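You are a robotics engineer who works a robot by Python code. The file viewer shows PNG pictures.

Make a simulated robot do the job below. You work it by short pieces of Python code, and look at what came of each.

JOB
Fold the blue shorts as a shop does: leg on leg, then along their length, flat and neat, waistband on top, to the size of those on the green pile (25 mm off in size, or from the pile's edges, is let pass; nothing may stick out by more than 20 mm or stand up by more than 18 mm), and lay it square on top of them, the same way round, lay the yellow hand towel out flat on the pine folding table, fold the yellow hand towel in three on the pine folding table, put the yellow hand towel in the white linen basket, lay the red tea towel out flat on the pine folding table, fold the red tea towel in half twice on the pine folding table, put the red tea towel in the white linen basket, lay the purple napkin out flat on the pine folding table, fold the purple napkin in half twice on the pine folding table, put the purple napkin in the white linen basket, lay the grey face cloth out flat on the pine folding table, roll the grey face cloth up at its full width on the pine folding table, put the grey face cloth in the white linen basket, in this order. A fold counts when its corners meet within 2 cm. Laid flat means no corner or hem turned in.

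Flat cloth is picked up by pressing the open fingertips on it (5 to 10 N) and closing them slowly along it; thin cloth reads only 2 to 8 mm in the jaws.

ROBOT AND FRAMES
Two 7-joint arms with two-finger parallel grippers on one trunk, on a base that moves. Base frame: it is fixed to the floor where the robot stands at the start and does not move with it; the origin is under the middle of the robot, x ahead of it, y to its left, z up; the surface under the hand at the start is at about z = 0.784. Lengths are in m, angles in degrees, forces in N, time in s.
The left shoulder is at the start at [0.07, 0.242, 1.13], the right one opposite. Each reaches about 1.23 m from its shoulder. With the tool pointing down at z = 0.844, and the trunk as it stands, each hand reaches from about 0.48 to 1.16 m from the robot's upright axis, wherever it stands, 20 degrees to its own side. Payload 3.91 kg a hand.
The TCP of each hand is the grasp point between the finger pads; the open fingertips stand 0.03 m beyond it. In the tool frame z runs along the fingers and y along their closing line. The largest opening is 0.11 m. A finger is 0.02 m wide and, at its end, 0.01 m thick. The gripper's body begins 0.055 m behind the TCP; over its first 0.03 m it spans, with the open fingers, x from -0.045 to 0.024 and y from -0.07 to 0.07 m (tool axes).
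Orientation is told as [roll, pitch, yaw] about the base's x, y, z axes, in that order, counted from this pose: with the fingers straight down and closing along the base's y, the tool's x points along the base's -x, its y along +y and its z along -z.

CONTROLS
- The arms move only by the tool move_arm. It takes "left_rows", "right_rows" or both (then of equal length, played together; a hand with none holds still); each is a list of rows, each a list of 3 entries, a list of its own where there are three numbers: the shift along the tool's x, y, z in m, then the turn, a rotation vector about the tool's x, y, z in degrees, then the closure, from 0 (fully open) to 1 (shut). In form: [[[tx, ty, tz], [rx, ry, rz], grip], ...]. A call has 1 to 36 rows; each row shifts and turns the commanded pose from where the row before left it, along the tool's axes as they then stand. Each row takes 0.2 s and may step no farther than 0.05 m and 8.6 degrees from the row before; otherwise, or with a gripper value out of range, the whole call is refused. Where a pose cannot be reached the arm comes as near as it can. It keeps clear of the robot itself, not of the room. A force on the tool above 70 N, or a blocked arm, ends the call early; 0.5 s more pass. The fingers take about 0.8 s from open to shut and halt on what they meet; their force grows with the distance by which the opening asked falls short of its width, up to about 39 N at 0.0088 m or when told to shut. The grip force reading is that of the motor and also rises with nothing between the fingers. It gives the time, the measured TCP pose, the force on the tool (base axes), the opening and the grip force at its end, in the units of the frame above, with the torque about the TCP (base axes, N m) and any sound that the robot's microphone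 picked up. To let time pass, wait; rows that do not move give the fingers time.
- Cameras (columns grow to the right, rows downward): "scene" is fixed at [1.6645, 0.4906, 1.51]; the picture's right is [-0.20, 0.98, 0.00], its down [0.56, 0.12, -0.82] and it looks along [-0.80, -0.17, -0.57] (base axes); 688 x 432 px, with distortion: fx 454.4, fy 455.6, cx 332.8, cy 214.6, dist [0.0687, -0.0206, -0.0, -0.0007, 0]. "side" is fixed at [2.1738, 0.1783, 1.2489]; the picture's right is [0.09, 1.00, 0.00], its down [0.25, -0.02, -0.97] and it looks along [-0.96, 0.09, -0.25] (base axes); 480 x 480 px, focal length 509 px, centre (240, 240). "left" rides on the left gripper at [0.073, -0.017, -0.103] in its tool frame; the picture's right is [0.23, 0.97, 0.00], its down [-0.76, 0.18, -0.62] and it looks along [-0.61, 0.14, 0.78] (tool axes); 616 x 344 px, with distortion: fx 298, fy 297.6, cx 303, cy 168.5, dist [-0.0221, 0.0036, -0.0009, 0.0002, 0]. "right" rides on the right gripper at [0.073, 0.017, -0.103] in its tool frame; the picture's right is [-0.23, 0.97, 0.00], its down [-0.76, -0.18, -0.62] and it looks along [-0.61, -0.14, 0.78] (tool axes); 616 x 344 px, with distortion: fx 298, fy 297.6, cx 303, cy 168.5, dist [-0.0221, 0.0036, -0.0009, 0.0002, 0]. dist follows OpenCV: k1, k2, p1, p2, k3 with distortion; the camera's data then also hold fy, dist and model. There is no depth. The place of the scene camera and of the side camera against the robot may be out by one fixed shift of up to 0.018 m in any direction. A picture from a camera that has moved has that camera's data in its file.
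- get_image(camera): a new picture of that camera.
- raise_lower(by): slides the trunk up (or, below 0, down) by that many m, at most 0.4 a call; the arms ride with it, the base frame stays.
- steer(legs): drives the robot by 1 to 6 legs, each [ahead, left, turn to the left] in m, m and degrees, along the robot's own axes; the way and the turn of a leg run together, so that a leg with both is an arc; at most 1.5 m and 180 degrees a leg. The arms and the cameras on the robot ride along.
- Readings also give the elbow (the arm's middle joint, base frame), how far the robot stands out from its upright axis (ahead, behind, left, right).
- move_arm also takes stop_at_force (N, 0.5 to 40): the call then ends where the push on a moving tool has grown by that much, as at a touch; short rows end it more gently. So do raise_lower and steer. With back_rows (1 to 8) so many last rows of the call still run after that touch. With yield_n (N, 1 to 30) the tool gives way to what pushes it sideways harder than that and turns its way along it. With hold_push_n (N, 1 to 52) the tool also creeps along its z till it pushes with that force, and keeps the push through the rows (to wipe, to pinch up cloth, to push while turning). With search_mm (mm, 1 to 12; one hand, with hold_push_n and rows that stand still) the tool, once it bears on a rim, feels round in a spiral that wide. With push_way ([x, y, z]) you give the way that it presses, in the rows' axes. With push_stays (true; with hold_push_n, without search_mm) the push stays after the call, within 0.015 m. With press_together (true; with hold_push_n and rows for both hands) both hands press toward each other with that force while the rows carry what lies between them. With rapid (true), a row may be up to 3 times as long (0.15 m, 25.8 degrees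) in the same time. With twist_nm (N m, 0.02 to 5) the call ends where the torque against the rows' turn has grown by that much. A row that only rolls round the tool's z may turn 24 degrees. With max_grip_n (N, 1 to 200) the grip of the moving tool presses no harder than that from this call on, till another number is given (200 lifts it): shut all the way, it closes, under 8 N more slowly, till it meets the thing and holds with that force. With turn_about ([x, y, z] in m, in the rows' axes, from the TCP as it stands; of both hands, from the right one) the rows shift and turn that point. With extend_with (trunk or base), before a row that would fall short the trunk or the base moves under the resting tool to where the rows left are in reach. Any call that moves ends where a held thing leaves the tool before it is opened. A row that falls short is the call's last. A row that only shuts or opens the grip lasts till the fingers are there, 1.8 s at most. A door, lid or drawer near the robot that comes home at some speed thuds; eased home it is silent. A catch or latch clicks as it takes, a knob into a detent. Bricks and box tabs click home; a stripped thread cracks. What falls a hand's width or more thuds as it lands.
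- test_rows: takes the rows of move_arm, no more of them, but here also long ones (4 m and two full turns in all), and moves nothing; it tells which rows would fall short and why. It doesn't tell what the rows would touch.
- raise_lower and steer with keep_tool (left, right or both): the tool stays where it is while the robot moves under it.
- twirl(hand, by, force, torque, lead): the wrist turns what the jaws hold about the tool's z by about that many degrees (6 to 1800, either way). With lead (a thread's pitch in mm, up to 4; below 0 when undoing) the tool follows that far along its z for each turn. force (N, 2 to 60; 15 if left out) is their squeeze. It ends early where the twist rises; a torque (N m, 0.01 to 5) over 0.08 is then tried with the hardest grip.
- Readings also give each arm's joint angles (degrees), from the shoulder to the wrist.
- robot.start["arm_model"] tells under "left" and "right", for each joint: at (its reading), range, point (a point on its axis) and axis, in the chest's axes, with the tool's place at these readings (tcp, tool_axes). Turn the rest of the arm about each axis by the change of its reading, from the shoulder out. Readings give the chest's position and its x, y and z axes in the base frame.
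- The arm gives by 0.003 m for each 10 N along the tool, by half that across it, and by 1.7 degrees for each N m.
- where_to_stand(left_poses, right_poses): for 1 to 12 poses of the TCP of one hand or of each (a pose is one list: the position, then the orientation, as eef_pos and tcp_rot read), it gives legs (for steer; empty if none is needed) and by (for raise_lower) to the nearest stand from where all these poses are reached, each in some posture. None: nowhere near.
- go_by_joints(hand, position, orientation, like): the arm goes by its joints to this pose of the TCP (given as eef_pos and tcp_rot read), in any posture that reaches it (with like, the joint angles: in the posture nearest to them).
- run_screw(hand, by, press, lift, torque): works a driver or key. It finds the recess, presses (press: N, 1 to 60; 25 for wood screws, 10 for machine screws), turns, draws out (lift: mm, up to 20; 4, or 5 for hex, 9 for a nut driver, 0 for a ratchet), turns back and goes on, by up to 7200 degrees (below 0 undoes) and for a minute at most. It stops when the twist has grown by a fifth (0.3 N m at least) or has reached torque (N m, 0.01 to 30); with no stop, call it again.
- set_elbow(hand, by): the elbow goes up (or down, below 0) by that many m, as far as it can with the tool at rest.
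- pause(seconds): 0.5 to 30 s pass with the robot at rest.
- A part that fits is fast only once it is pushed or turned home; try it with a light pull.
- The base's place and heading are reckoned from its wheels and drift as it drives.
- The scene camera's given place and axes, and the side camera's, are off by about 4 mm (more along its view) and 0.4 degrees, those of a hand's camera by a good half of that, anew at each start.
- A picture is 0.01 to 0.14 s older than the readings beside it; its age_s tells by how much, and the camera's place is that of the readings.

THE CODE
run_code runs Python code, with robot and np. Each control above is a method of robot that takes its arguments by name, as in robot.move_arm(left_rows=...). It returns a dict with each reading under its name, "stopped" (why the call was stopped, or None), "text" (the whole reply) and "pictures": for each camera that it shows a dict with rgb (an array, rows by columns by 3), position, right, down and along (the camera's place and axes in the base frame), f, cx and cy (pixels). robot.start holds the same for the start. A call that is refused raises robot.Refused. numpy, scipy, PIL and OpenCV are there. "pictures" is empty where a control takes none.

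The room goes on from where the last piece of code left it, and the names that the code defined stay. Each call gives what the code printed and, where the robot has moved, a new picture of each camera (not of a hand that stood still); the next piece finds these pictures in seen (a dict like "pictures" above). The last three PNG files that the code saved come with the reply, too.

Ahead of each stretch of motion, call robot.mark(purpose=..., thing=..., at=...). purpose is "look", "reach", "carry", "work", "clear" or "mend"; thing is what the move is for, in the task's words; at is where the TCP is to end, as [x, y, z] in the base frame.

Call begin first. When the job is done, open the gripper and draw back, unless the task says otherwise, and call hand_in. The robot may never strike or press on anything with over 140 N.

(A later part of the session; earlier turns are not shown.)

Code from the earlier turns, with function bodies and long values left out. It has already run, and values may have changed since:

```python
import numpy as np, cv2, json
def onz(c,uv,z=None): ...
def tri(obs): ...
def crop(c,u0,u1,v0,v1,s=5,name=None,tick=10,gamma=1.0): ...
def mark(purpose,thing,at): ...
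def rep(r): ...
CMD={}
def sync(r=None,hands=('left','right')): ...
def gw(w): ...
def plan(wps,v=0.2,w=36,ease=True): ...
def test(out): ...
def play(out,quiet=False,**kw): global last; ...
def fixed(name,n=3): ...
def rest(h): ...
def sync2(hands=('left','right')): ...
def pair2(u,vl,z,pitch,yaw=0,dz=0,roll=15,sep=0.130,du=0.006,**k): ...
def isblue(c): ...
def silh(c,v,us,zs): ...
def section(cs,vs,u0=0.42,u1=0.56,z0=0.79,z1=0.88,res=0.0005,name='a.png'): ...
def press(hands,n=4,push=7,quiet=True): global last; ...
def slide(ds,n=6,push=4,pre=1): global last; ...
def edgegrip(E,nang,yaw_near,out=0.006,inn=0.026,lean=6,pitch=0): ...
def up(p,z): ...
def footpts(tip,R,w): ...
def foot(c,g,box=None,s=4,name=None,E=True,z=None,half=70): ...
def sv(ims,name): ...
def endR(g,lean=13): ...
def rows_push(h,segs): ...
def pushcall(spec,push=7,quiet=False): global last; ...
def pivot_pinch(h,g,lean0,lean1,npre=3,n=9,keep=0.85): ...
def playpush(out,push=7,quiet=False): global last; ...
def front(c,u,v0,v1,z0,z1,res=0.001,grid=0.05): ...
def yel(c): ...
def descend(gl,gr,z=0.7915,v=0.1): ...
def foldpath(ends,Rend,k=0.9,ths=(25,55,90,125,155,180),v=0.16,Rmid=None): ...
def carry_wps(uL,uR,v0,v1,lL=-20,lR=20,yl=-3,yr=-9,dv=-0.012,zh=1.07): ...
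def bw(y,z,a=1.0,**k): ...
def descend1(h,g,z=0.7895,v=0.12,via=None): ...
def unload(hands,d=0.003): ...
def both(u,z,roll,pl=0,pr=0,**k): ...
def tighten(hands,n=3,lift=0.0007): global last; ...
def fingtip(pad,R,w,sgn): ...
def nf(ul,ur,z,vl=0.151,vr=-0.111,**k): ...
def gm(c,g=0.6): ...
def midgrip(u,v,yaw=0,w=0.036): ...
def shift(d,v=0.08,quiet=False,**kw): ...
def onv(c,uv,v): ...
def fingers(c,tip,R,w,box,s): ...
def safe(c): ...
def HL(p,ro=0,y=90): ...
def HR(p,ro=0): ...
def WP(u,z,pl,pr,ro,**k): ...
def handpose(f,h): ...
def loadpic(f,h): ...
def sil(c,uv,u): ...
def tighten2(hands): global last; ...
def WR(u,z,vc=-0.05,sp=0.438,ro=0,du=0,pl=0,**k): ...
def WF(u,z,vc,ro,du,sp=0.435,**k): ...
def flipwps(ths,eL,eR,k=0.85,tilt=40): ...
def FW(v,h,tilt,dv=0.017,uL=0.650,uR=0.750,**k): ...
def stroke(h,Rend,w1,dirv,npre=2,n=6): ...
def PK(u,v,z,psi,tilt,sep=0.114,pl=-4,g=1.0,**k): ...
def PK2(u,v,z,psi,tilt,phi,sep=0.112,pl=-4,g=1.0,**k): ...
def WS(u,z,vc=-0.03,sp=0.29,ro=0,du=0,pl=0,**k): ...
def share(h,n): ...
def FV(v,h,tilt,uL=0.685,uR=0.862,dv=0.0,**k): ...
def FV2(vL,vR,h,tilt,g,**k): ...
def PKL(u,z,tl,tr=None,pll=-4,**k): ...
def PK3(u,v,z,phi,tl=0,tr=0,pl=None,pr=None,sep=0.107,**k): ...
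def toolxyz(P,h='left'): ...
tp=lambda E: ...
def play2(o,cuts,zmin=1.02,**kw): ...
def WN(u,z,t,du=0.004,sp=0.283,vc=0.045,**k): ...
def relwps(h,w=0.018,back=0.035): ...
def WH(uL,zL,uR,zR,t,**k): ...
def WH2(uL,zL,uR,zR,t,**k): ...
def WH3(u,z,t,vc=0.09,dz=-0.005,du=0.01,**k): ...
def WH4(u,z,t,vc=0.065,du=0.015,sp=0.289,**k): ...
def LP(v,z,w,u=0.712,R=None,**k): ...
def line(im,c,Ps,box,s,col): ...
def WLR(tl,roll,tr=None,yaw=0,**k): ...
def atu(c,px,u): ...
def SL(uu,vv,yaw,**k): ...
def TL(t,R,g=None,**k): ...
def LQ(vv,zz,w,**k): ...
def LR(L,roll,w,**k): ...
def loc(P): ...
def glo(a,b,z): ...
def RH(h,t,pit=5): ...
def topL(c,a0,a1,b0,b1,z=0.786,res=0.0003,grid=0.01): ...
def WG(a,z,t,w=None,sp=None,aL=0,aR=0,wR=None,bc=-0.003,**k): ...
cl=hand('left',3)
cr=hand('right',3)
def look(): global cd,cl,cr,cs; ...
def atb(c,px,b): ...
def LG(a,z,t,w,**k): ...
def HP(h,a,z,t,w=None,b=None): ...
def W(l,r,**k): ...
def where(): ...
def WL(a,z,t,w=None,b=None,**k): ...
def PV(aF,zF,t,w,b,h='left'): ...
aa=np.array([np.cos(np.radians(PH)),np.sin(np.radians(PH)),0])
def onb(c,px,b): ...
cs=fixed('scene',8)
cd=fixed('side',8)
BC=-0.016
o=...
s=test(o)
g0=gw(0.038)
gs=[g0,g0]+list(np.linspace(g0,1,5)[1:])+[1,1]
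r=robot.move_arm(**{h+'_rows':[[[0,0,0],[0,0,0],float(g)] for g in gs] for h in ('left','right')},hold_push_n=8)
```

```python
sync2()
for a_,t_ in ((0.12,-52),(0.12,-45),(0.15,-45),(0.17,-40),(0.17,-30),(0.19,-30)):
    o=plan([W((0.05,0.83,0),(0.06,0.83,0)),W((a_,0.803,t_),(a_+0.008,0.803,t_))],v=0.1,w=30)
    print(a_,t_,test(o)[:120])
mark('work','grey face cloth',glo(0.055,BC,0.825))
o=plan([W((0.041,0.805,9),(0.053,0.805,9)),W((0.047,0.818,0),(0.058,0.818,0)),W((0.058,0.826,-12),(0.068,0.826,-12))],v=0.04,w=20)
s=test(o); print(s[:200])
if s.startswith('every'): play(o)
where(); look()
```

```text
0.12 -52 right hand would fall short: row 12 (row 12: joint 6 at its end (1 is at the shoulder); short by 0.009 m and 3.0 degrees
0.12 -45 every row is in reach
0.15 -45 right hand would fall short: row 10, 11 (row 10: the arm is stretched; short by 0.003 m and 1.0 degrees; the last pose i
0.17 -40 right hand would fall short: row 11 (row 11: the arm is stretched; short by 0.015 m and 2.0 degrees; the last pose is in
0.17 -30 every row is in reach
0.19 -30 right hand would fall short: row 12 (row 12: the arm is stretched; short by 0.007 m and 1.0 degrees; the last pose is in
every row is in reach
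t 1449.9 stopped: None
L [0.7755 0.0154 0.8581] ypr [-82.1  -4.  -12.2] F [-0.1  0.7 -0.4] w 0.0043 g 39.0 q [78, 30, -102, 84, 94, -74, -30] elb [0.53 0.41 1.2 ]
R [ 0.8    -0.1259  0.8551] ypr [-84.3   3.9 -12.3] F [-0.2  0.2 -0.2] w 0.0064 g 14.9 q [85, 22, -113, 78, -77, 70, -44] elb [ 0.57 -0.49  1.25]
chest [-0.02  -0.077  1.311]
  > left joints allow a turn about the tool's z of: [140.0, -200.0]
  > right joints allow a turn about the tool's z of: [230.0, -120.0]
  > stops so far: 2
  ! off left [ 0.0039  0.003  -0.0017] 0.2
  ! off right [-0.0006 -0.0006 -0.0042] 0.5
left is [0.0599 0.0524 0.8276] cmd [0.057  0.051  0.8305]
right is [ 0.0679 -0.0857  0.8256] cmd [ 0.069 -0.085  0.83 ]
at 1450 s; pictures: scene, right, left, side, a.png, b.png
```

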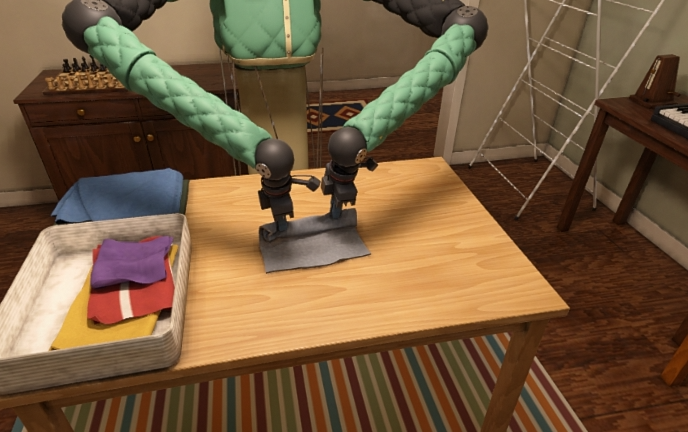

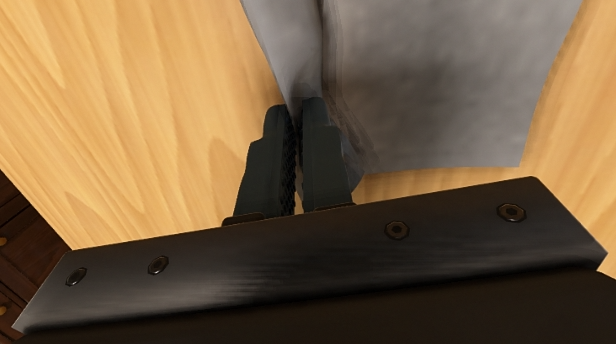

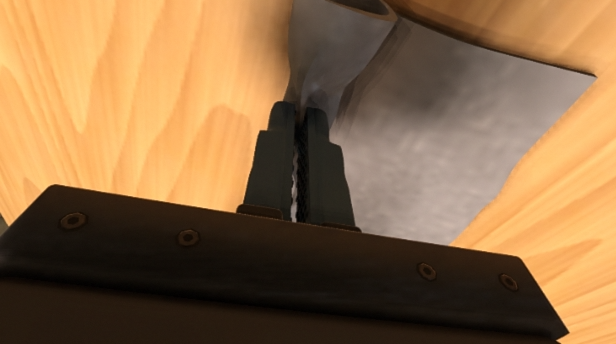

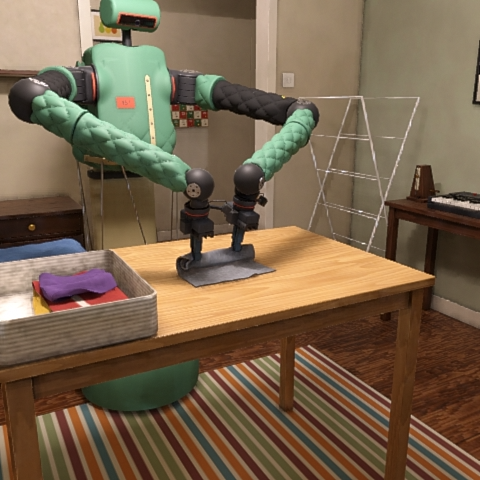

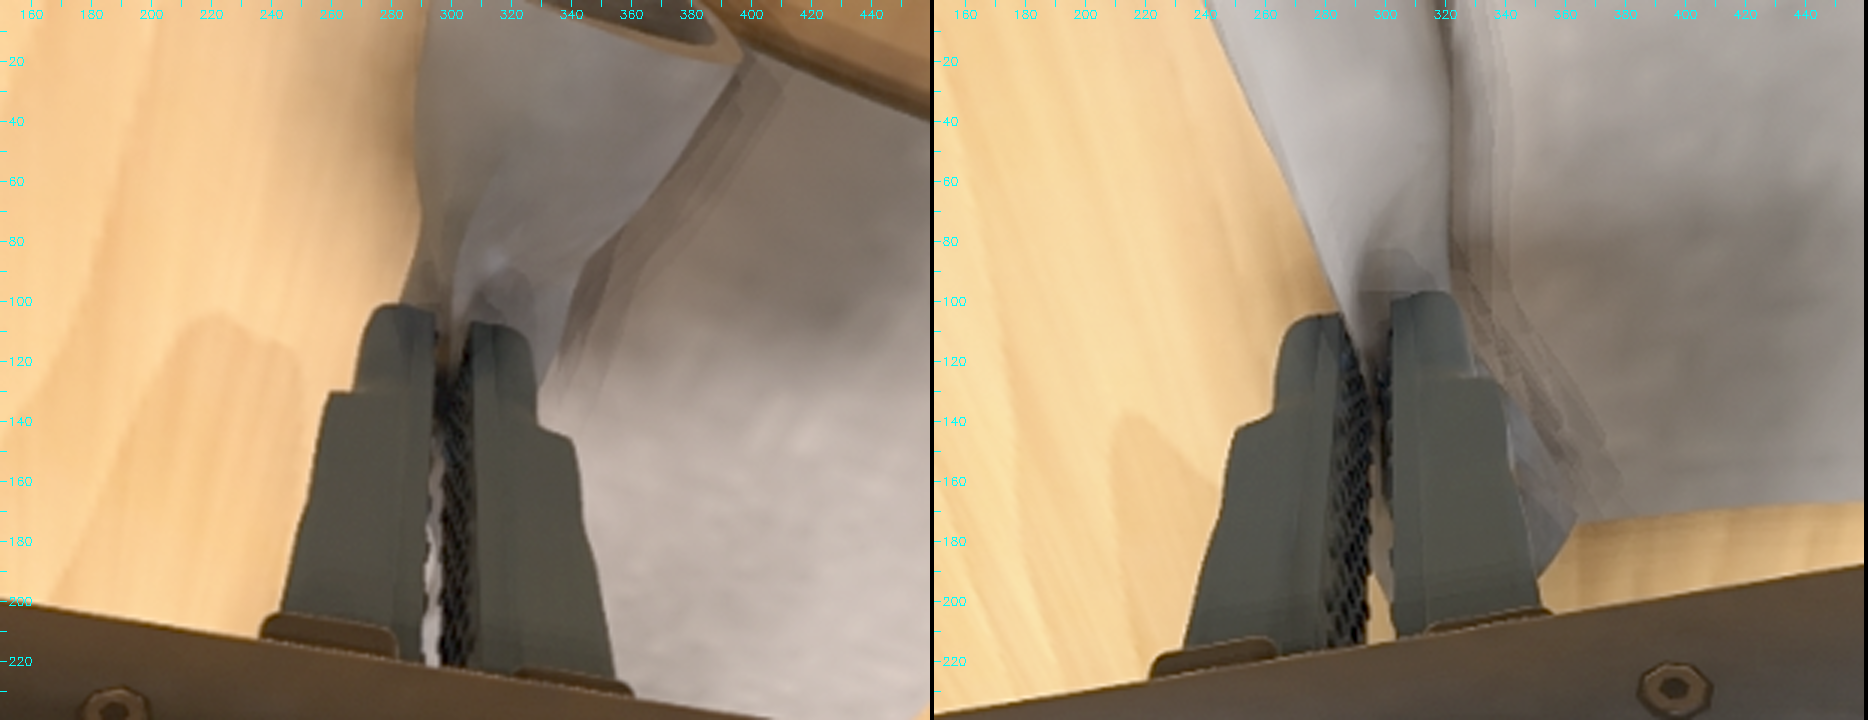

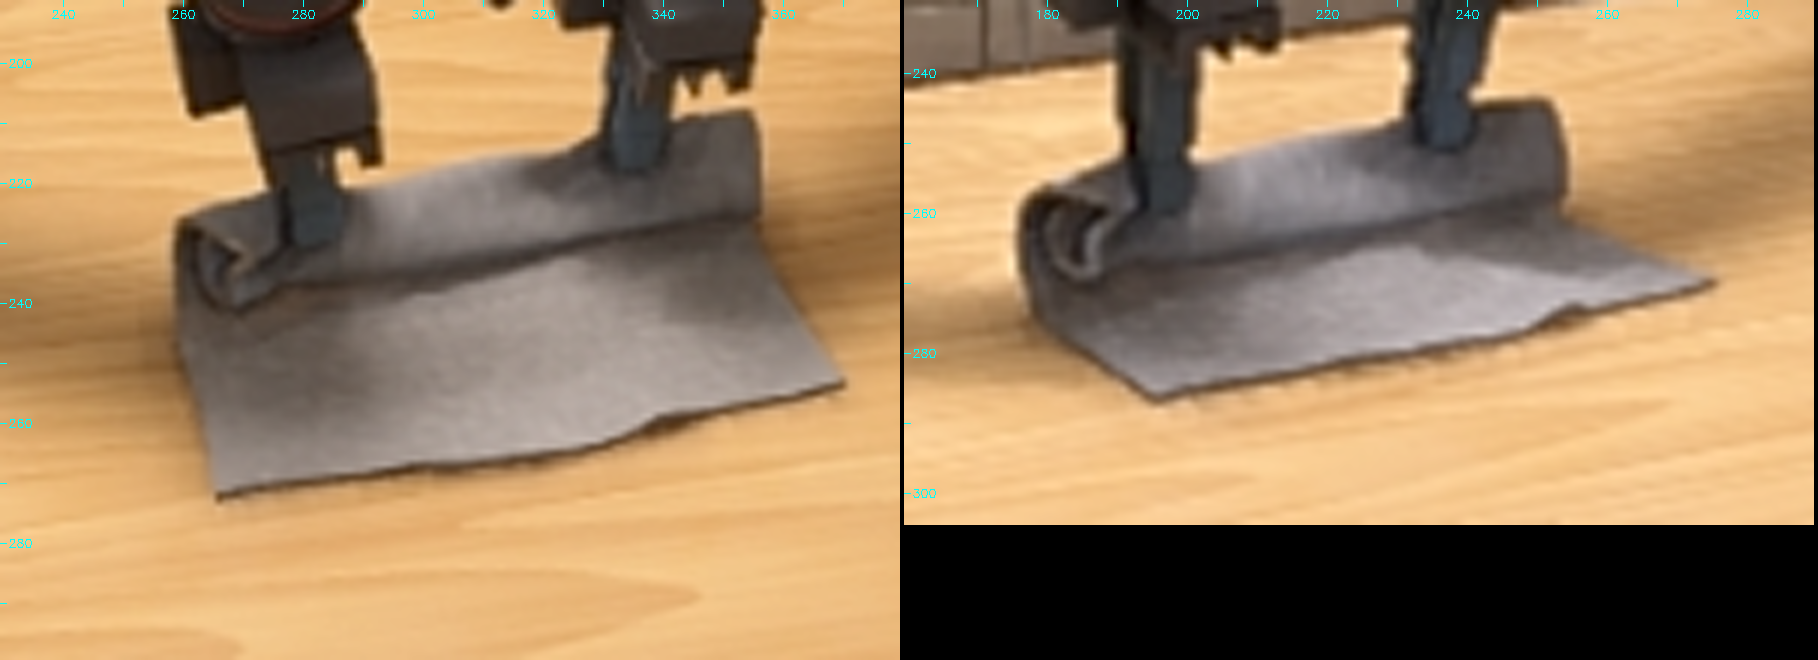

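```python
mark('work','grey face cloth',glo(0.10,BC,0.806))
o=plan([W((0.074,0.823,-25),(0.083,0.823,-25)),W((0.089,0.815,-38),(0.096,0.815,-38)),W((0.099,0.806,-48),(0.105,0.806,-48))],v=0.04,w=22)
s=test(o); print(s[:200])
if s.startswith('every'): play(o)
where(); look()
```

```text
every row is in reach
t 1452.3 stopped: None
L [0.8316 0.0222 0.8263] ypr [-79.7  -2.9 -48.3] F [ 0.4 -0.1  0.5] w 0.0041 g 39.4 q [71, 14, -98, 43, 119, -105, -52] elb [0.56 0.26 1.14]
R [ 0.8528 -0.1207  0.8261] ypr [-86.5   2.3 -47.9] F [0.7 0.2 0.8] w 0.0061 g 14.0 q [74, 1, -110, 28, -59, 110, -68] elb [ 0.57 -0.3   1.14]
chest [-0.019 -0.077  1.316]
  > left joints allow a turn about the tool's z of: [120.0, -230.0]
  > right joints allow a turn about the tool's z of: [240.0, -100.0]
  > stops so far: 2
  ! off left [ 0.0034  0.0029 -0.0042] 0.4
  ! off right [-0.0005 -0.0019 -0.0039] 0.7
left is [0.0994 0.0524 0.8065] cmd [0.098  0.051  0.8105]
right is [ 0.104  -0.0859  0.8062] cmd [ 0.106 -0.085  0.81 ]
at 1452 s; pictures: scene, right, left, side, a.png, b.png
```

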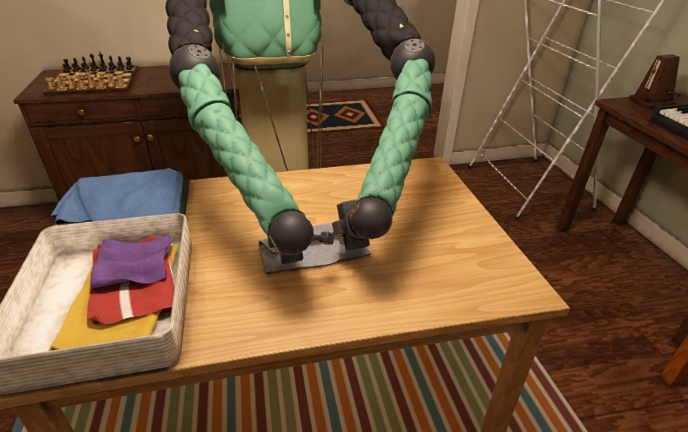

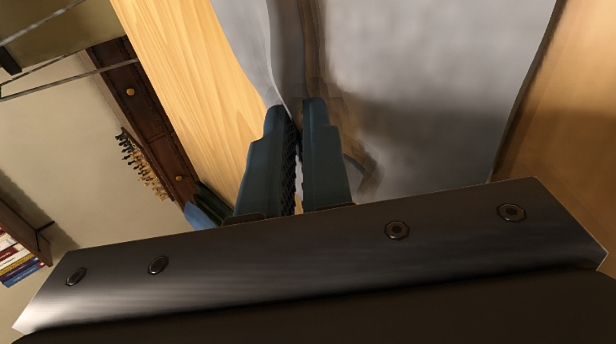

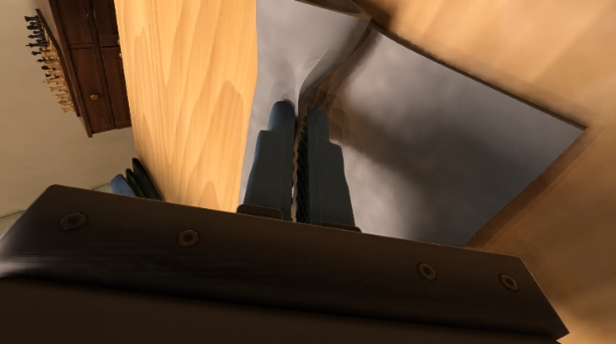

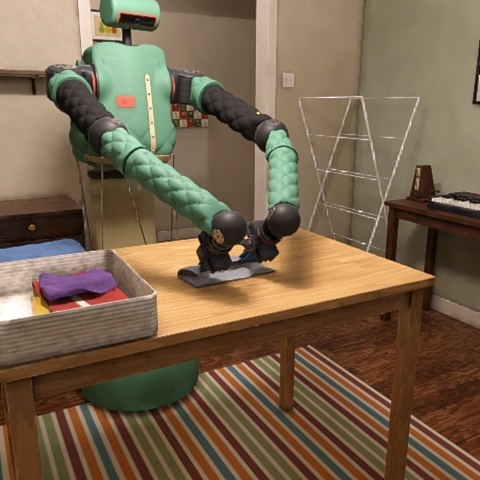

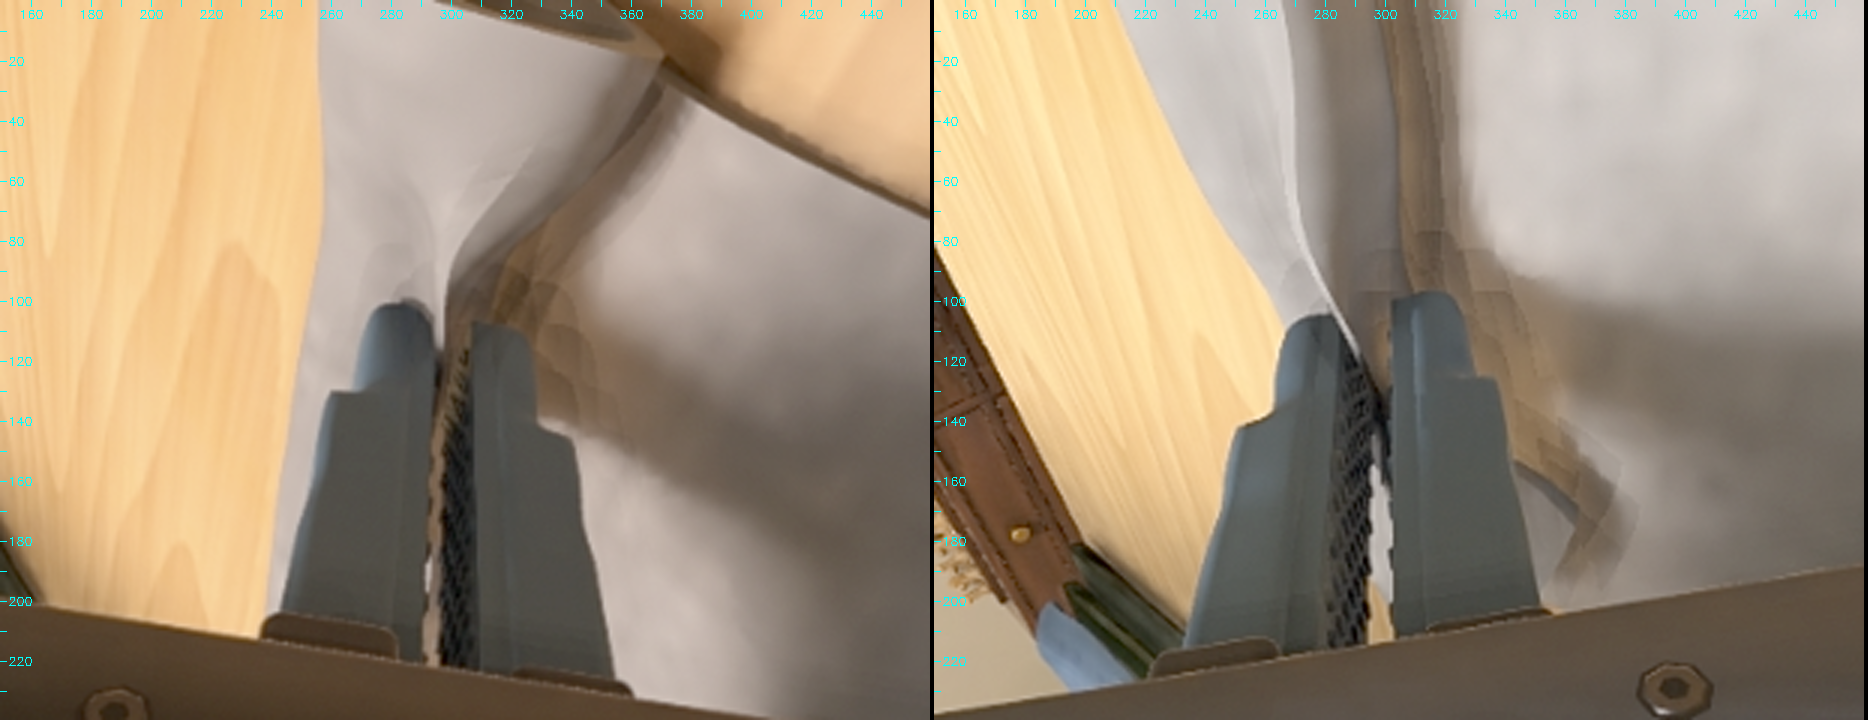

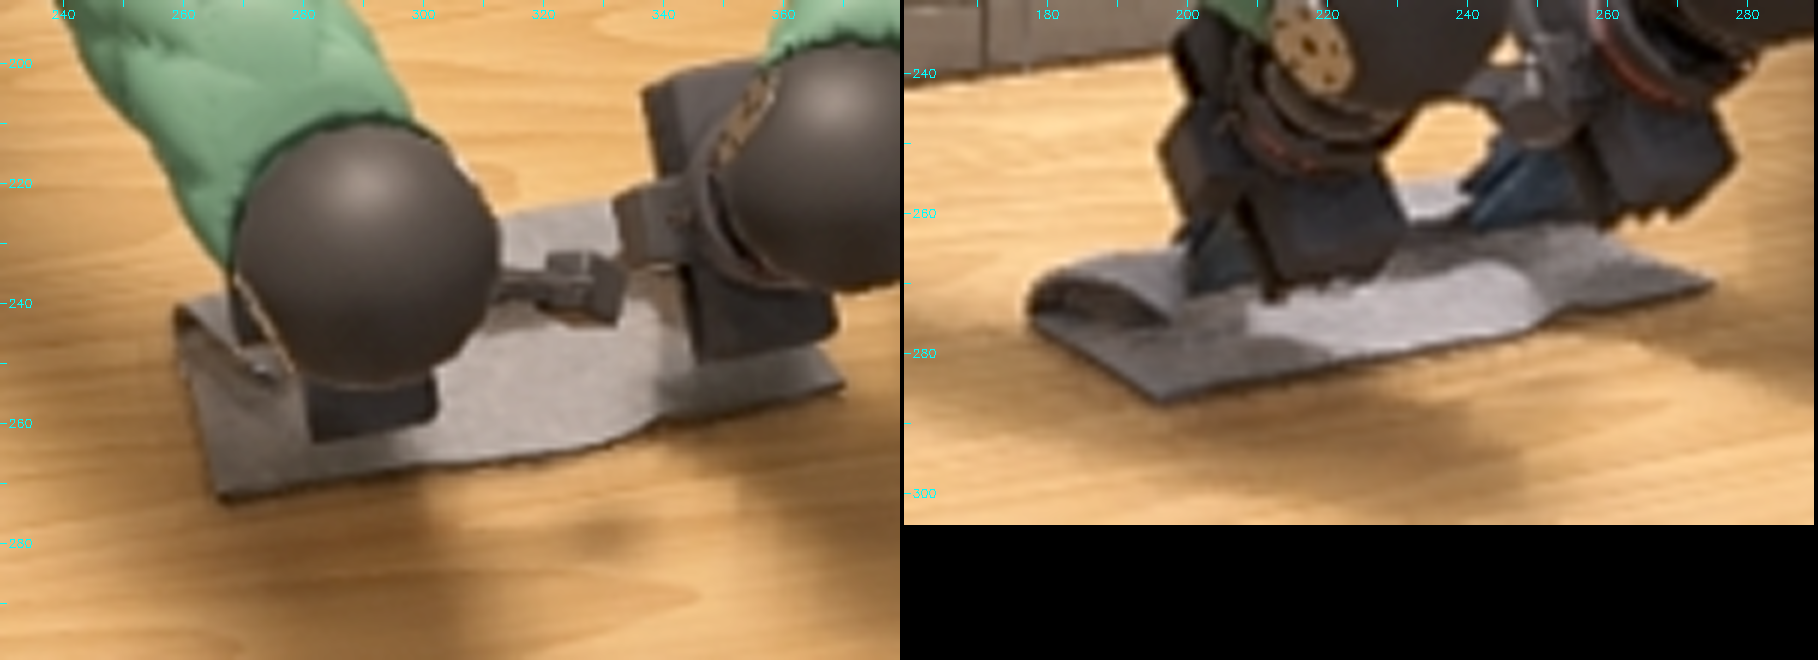

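```python
cs=fixed('scene',10); cd=fixed('side',10)
sv([crop(cs,250,290,228,273,20,gamma=0.6,tick=5),crop(cd,170,210,252,297,20,gamma=0.6,tick=5)],'a.png')
sv([crop(cl,240,400,0,120,6,gamma=0.6),crop(cr,280,420,90,210,6,gamma=0.6)],'b.png')
for n_,a_,b_ in (('back',(259,243),(177.5,272)),('front',(275,253),(197,275.5))):
    P,e=tri([(cs,a_),(cd,b_)]); print(n_,loc(P).round(3),e)
for px in ((266,272.5),(370,253.5)): print(px,loc(onz(cs,px,0.787)).round(3))
print(onb(cl,(371,19),0.108).round(3),onb(cl,(257,20),0.09).round(3))
```

```text
back [ 0.079 -0.147  0.796] [[-0.3, -0.2], [0.3, 0.2]]
front [ 0.13  -0.116  0.795] [[0.2, 0.2], [-0.2, -0.1]]
(266, 272.5) [ 0.183 -0.149  0.787]
(370, 253.5) [0.191 0.107 0.787]
[0.115 0.108 0.798] [0.068 0.09  0.815]
at 1452 s; pictures: a.png, b.png
```

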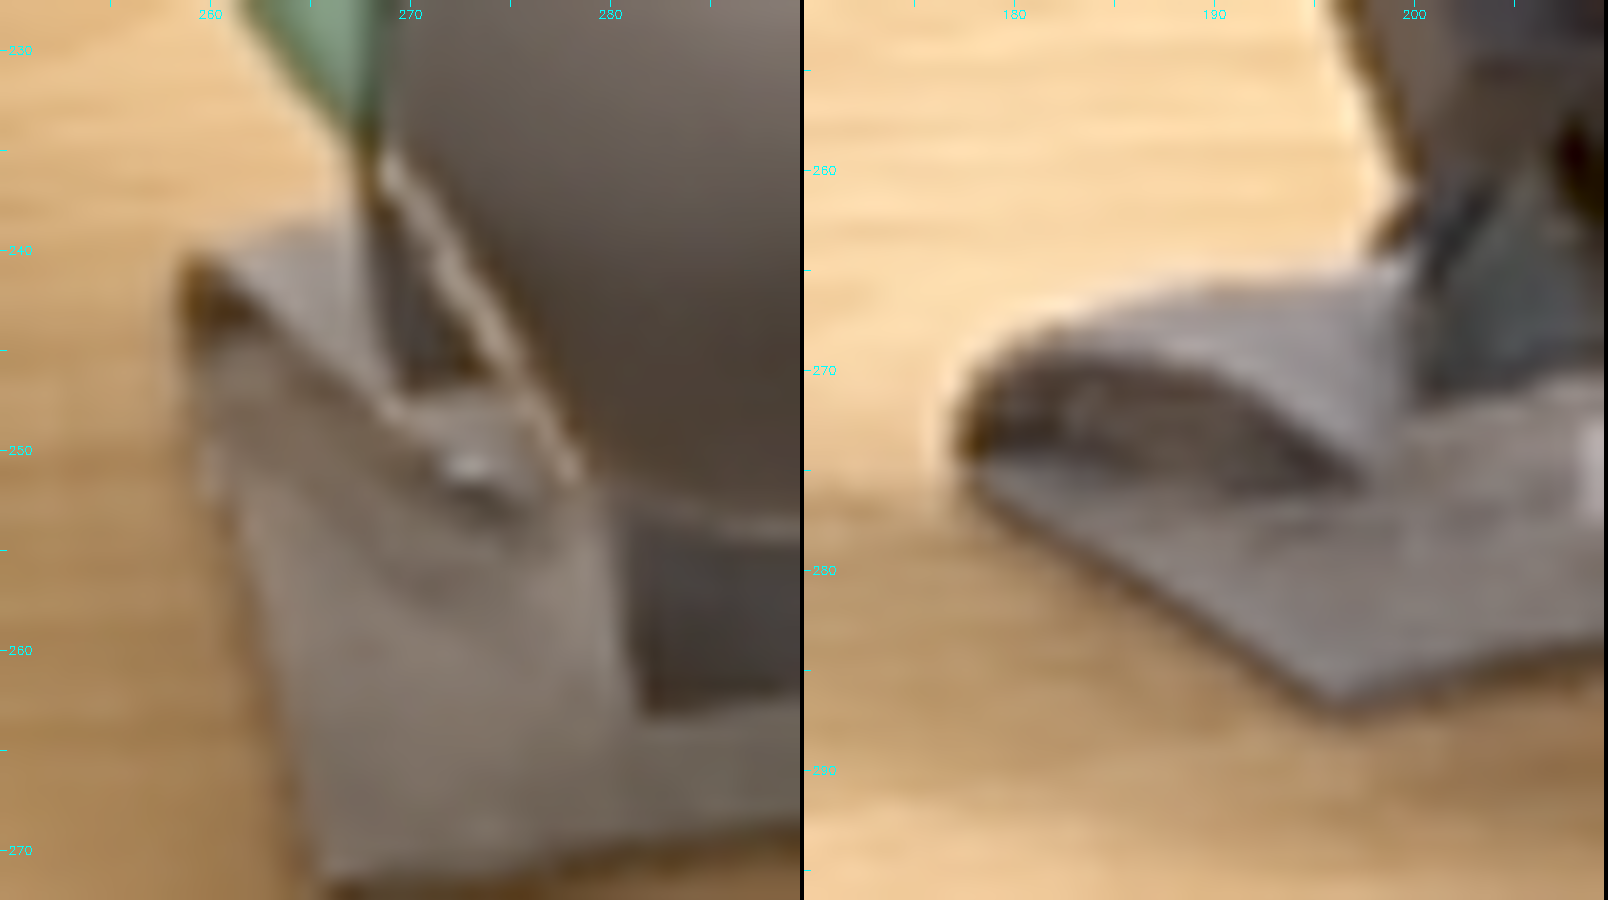

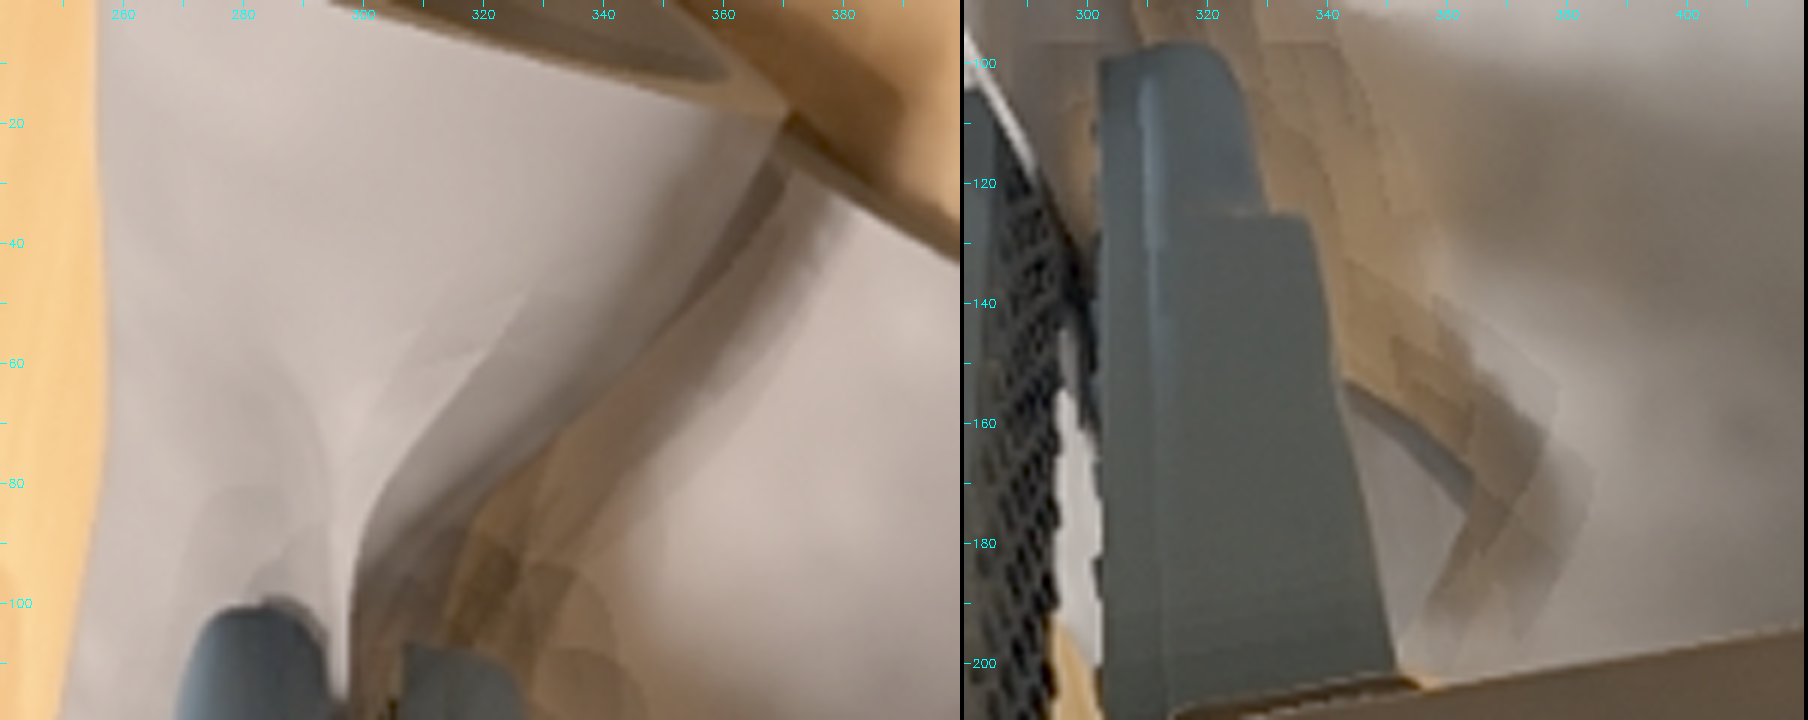

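```python
mark('clear','grey face cloth',glo(0.10,BC,0.86))
o=plan([W((0.096,0.8095,-47,0.020),(0.102,0.8095,-47,0.021),n=4),
        W((0.096,0.8095,-47,0.020),(0.102,0.8095,-47,0.021),n=1),
        W((0.116,0.812,-43,0.022),(0.122,0.812,-43,0.023),v=0.04),
        W((0.136,0.826,-37,0.026),(0.141,0.826,-37,0.026),v=0.06),
        W((0.130,0.852,-24,0.036),(0.134,0.852,-24,0.036)),
        W((0.100,0.864,-5,0.042),(0.104,0.864,-5,0.042))],v=0.08,w=30)
s=test(o); print(s[:200])
if s.startswith('every'): play(o,quiet=True)
where(); look()
sv([topL(cl,0.02,0.22,-0.16,0.14,0.80,res=0.00033),topL(cr,0.02,0.22,-0.16,0.14,0.80,res=0.00033)],'c.png')
```

```text
every row is in reach
  ! off left [ 0.0032  0.0014 -0.0032] 0.1
  ! off right [-0.0002 -0.001  -0.0025] 0.3
left is [0.1021 0.0524 0.8656] cmd [0.099  0.051  0.8685]
right is [ 0.1042 -0.0857  0.8651] cmd [ 0.105 -0.085  0.868]
at 1456 s; pictures: scene, right, left, side, a.png, b.png, c.png
```

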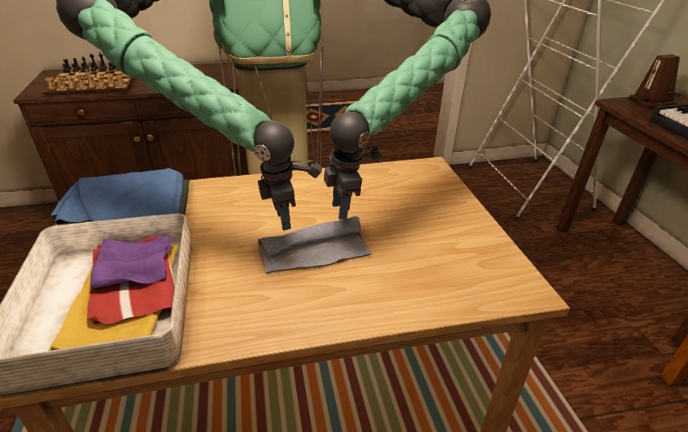

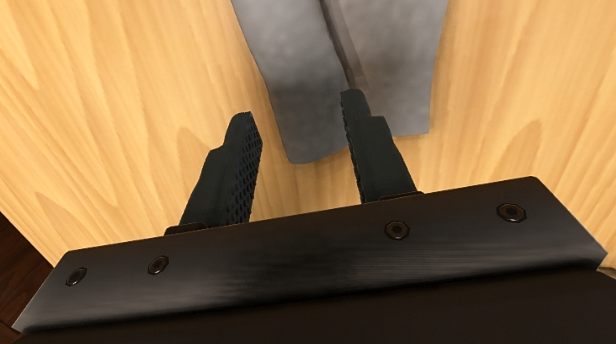

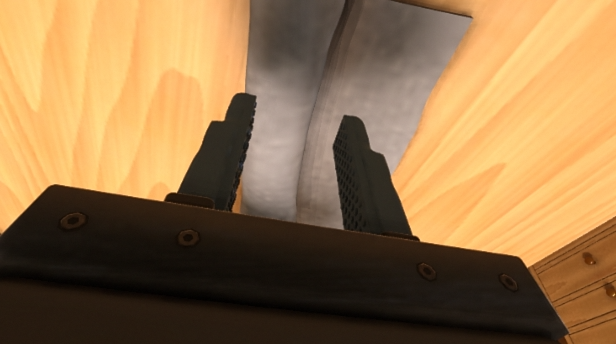

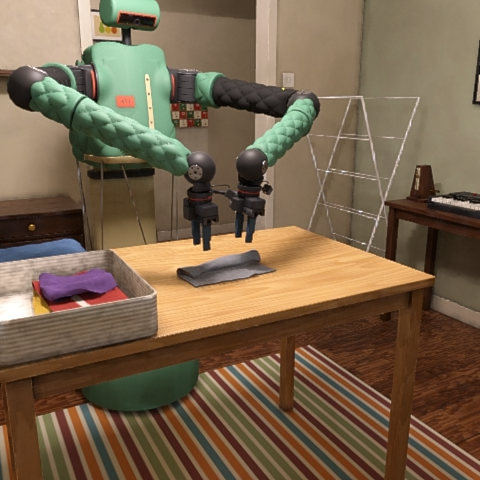

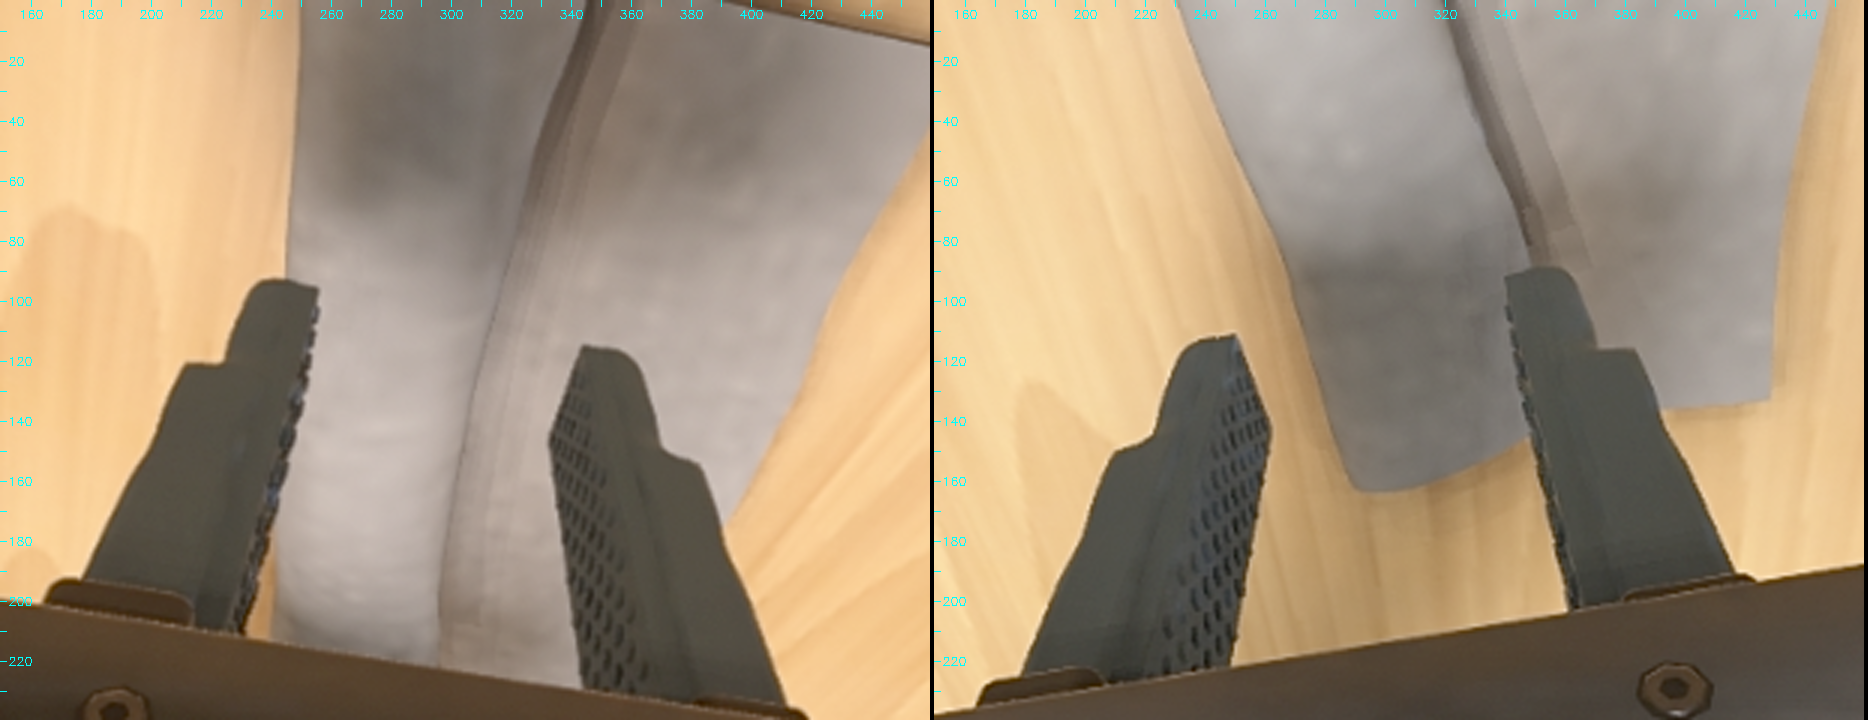

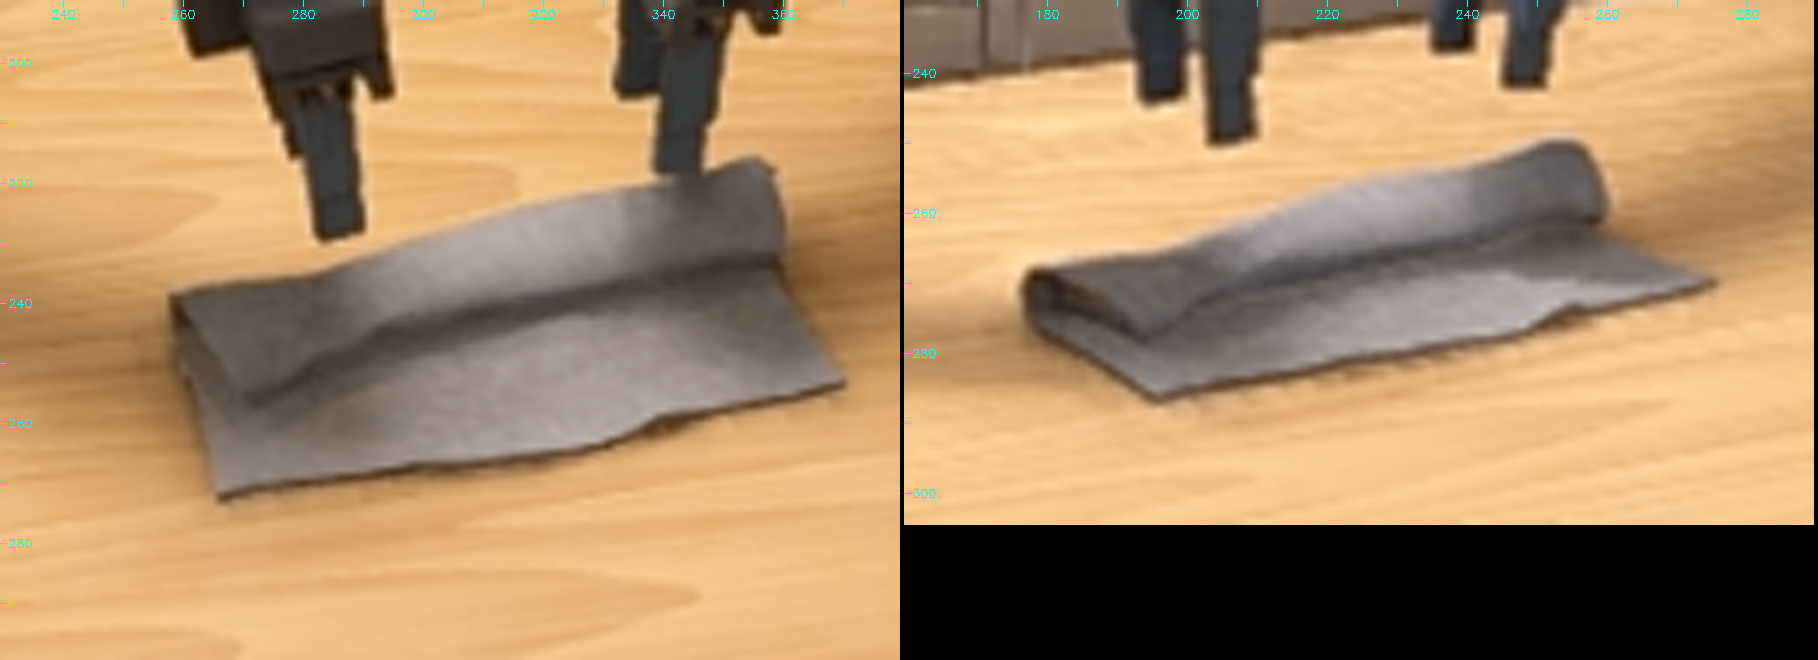

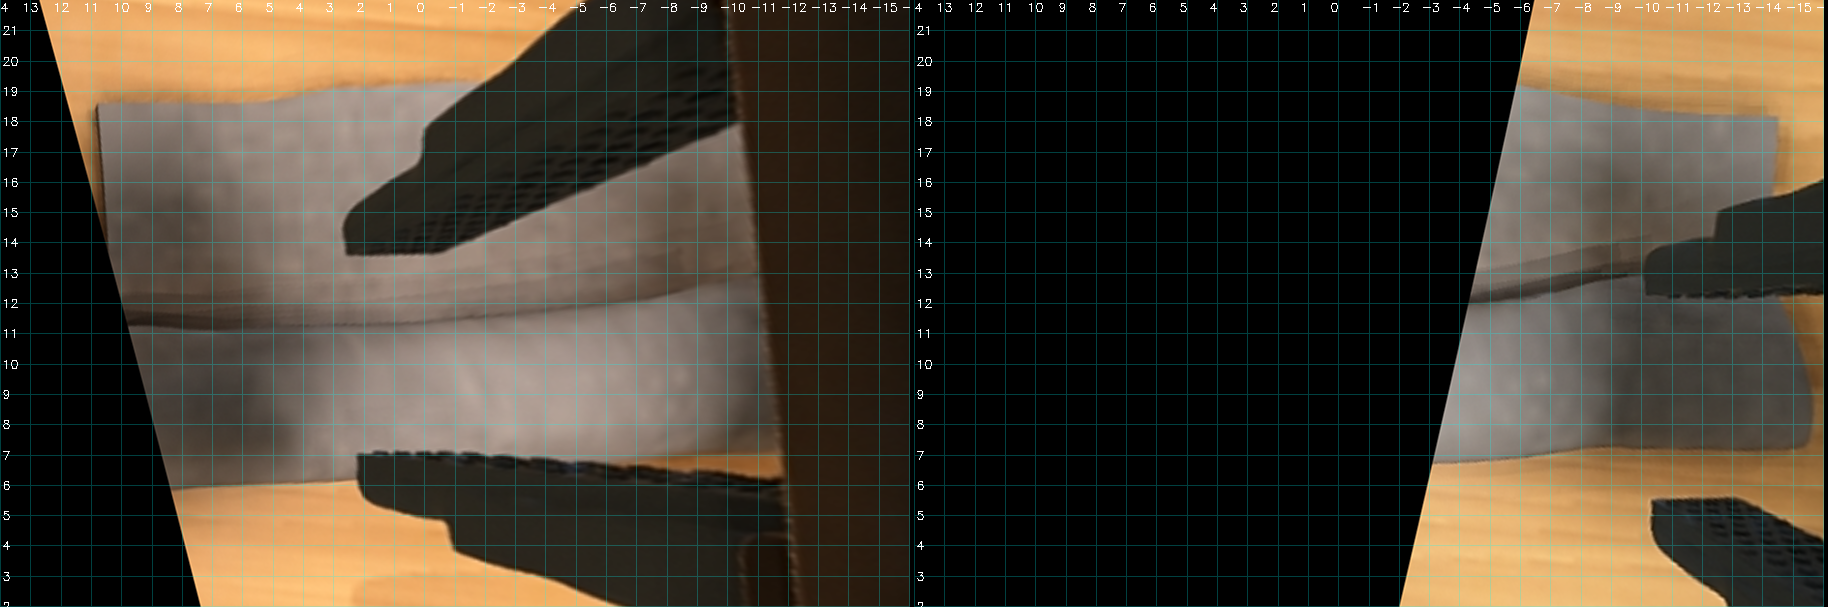

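```python
cs=fixed('scene',12); cd=fixed('side',12)
sv([crop(cs,250,290,228,273,20,gamma=0.55,tick=5),crop(cd,170,210,252,297,20,gamma=0.55,tick=5)],'a.png')
sv([crop(cs,335,375,205,250,20,gamma=0.6,tick=5),crop(cd,235,275,235,280,20,gamma=0.6,tick=5)],'b.png')
for n_,a_,b_ in (('back',(258.5,240),(177,270)),('front',(271,256.5),(194,278)),('Lfront',(360,232),(259.5,259.5)),('Ltop',(357,217),(256,250.5))):
    P,e=tri([(cs,a_),(cd,b_)]); print(n_,loc(P).round(3),e)
```

```text
back [ 0.074 -0.147  0.801] [[-0.1, -0.0], [0.1, 0.1]]
front [ 0.135 -0.127  0.791] [[-0.0, 0.0], [-0.0, 0.0]]
Lfront [0.113 0.108 0.797] [[-0.3, -0.2], [0.2, 0.2]]
Ltop [0.081 0.114 0.819] [[0.9, 0.8], [-0.9, -0.5]]
at 1456 s; pictures: a.png, b.png
```

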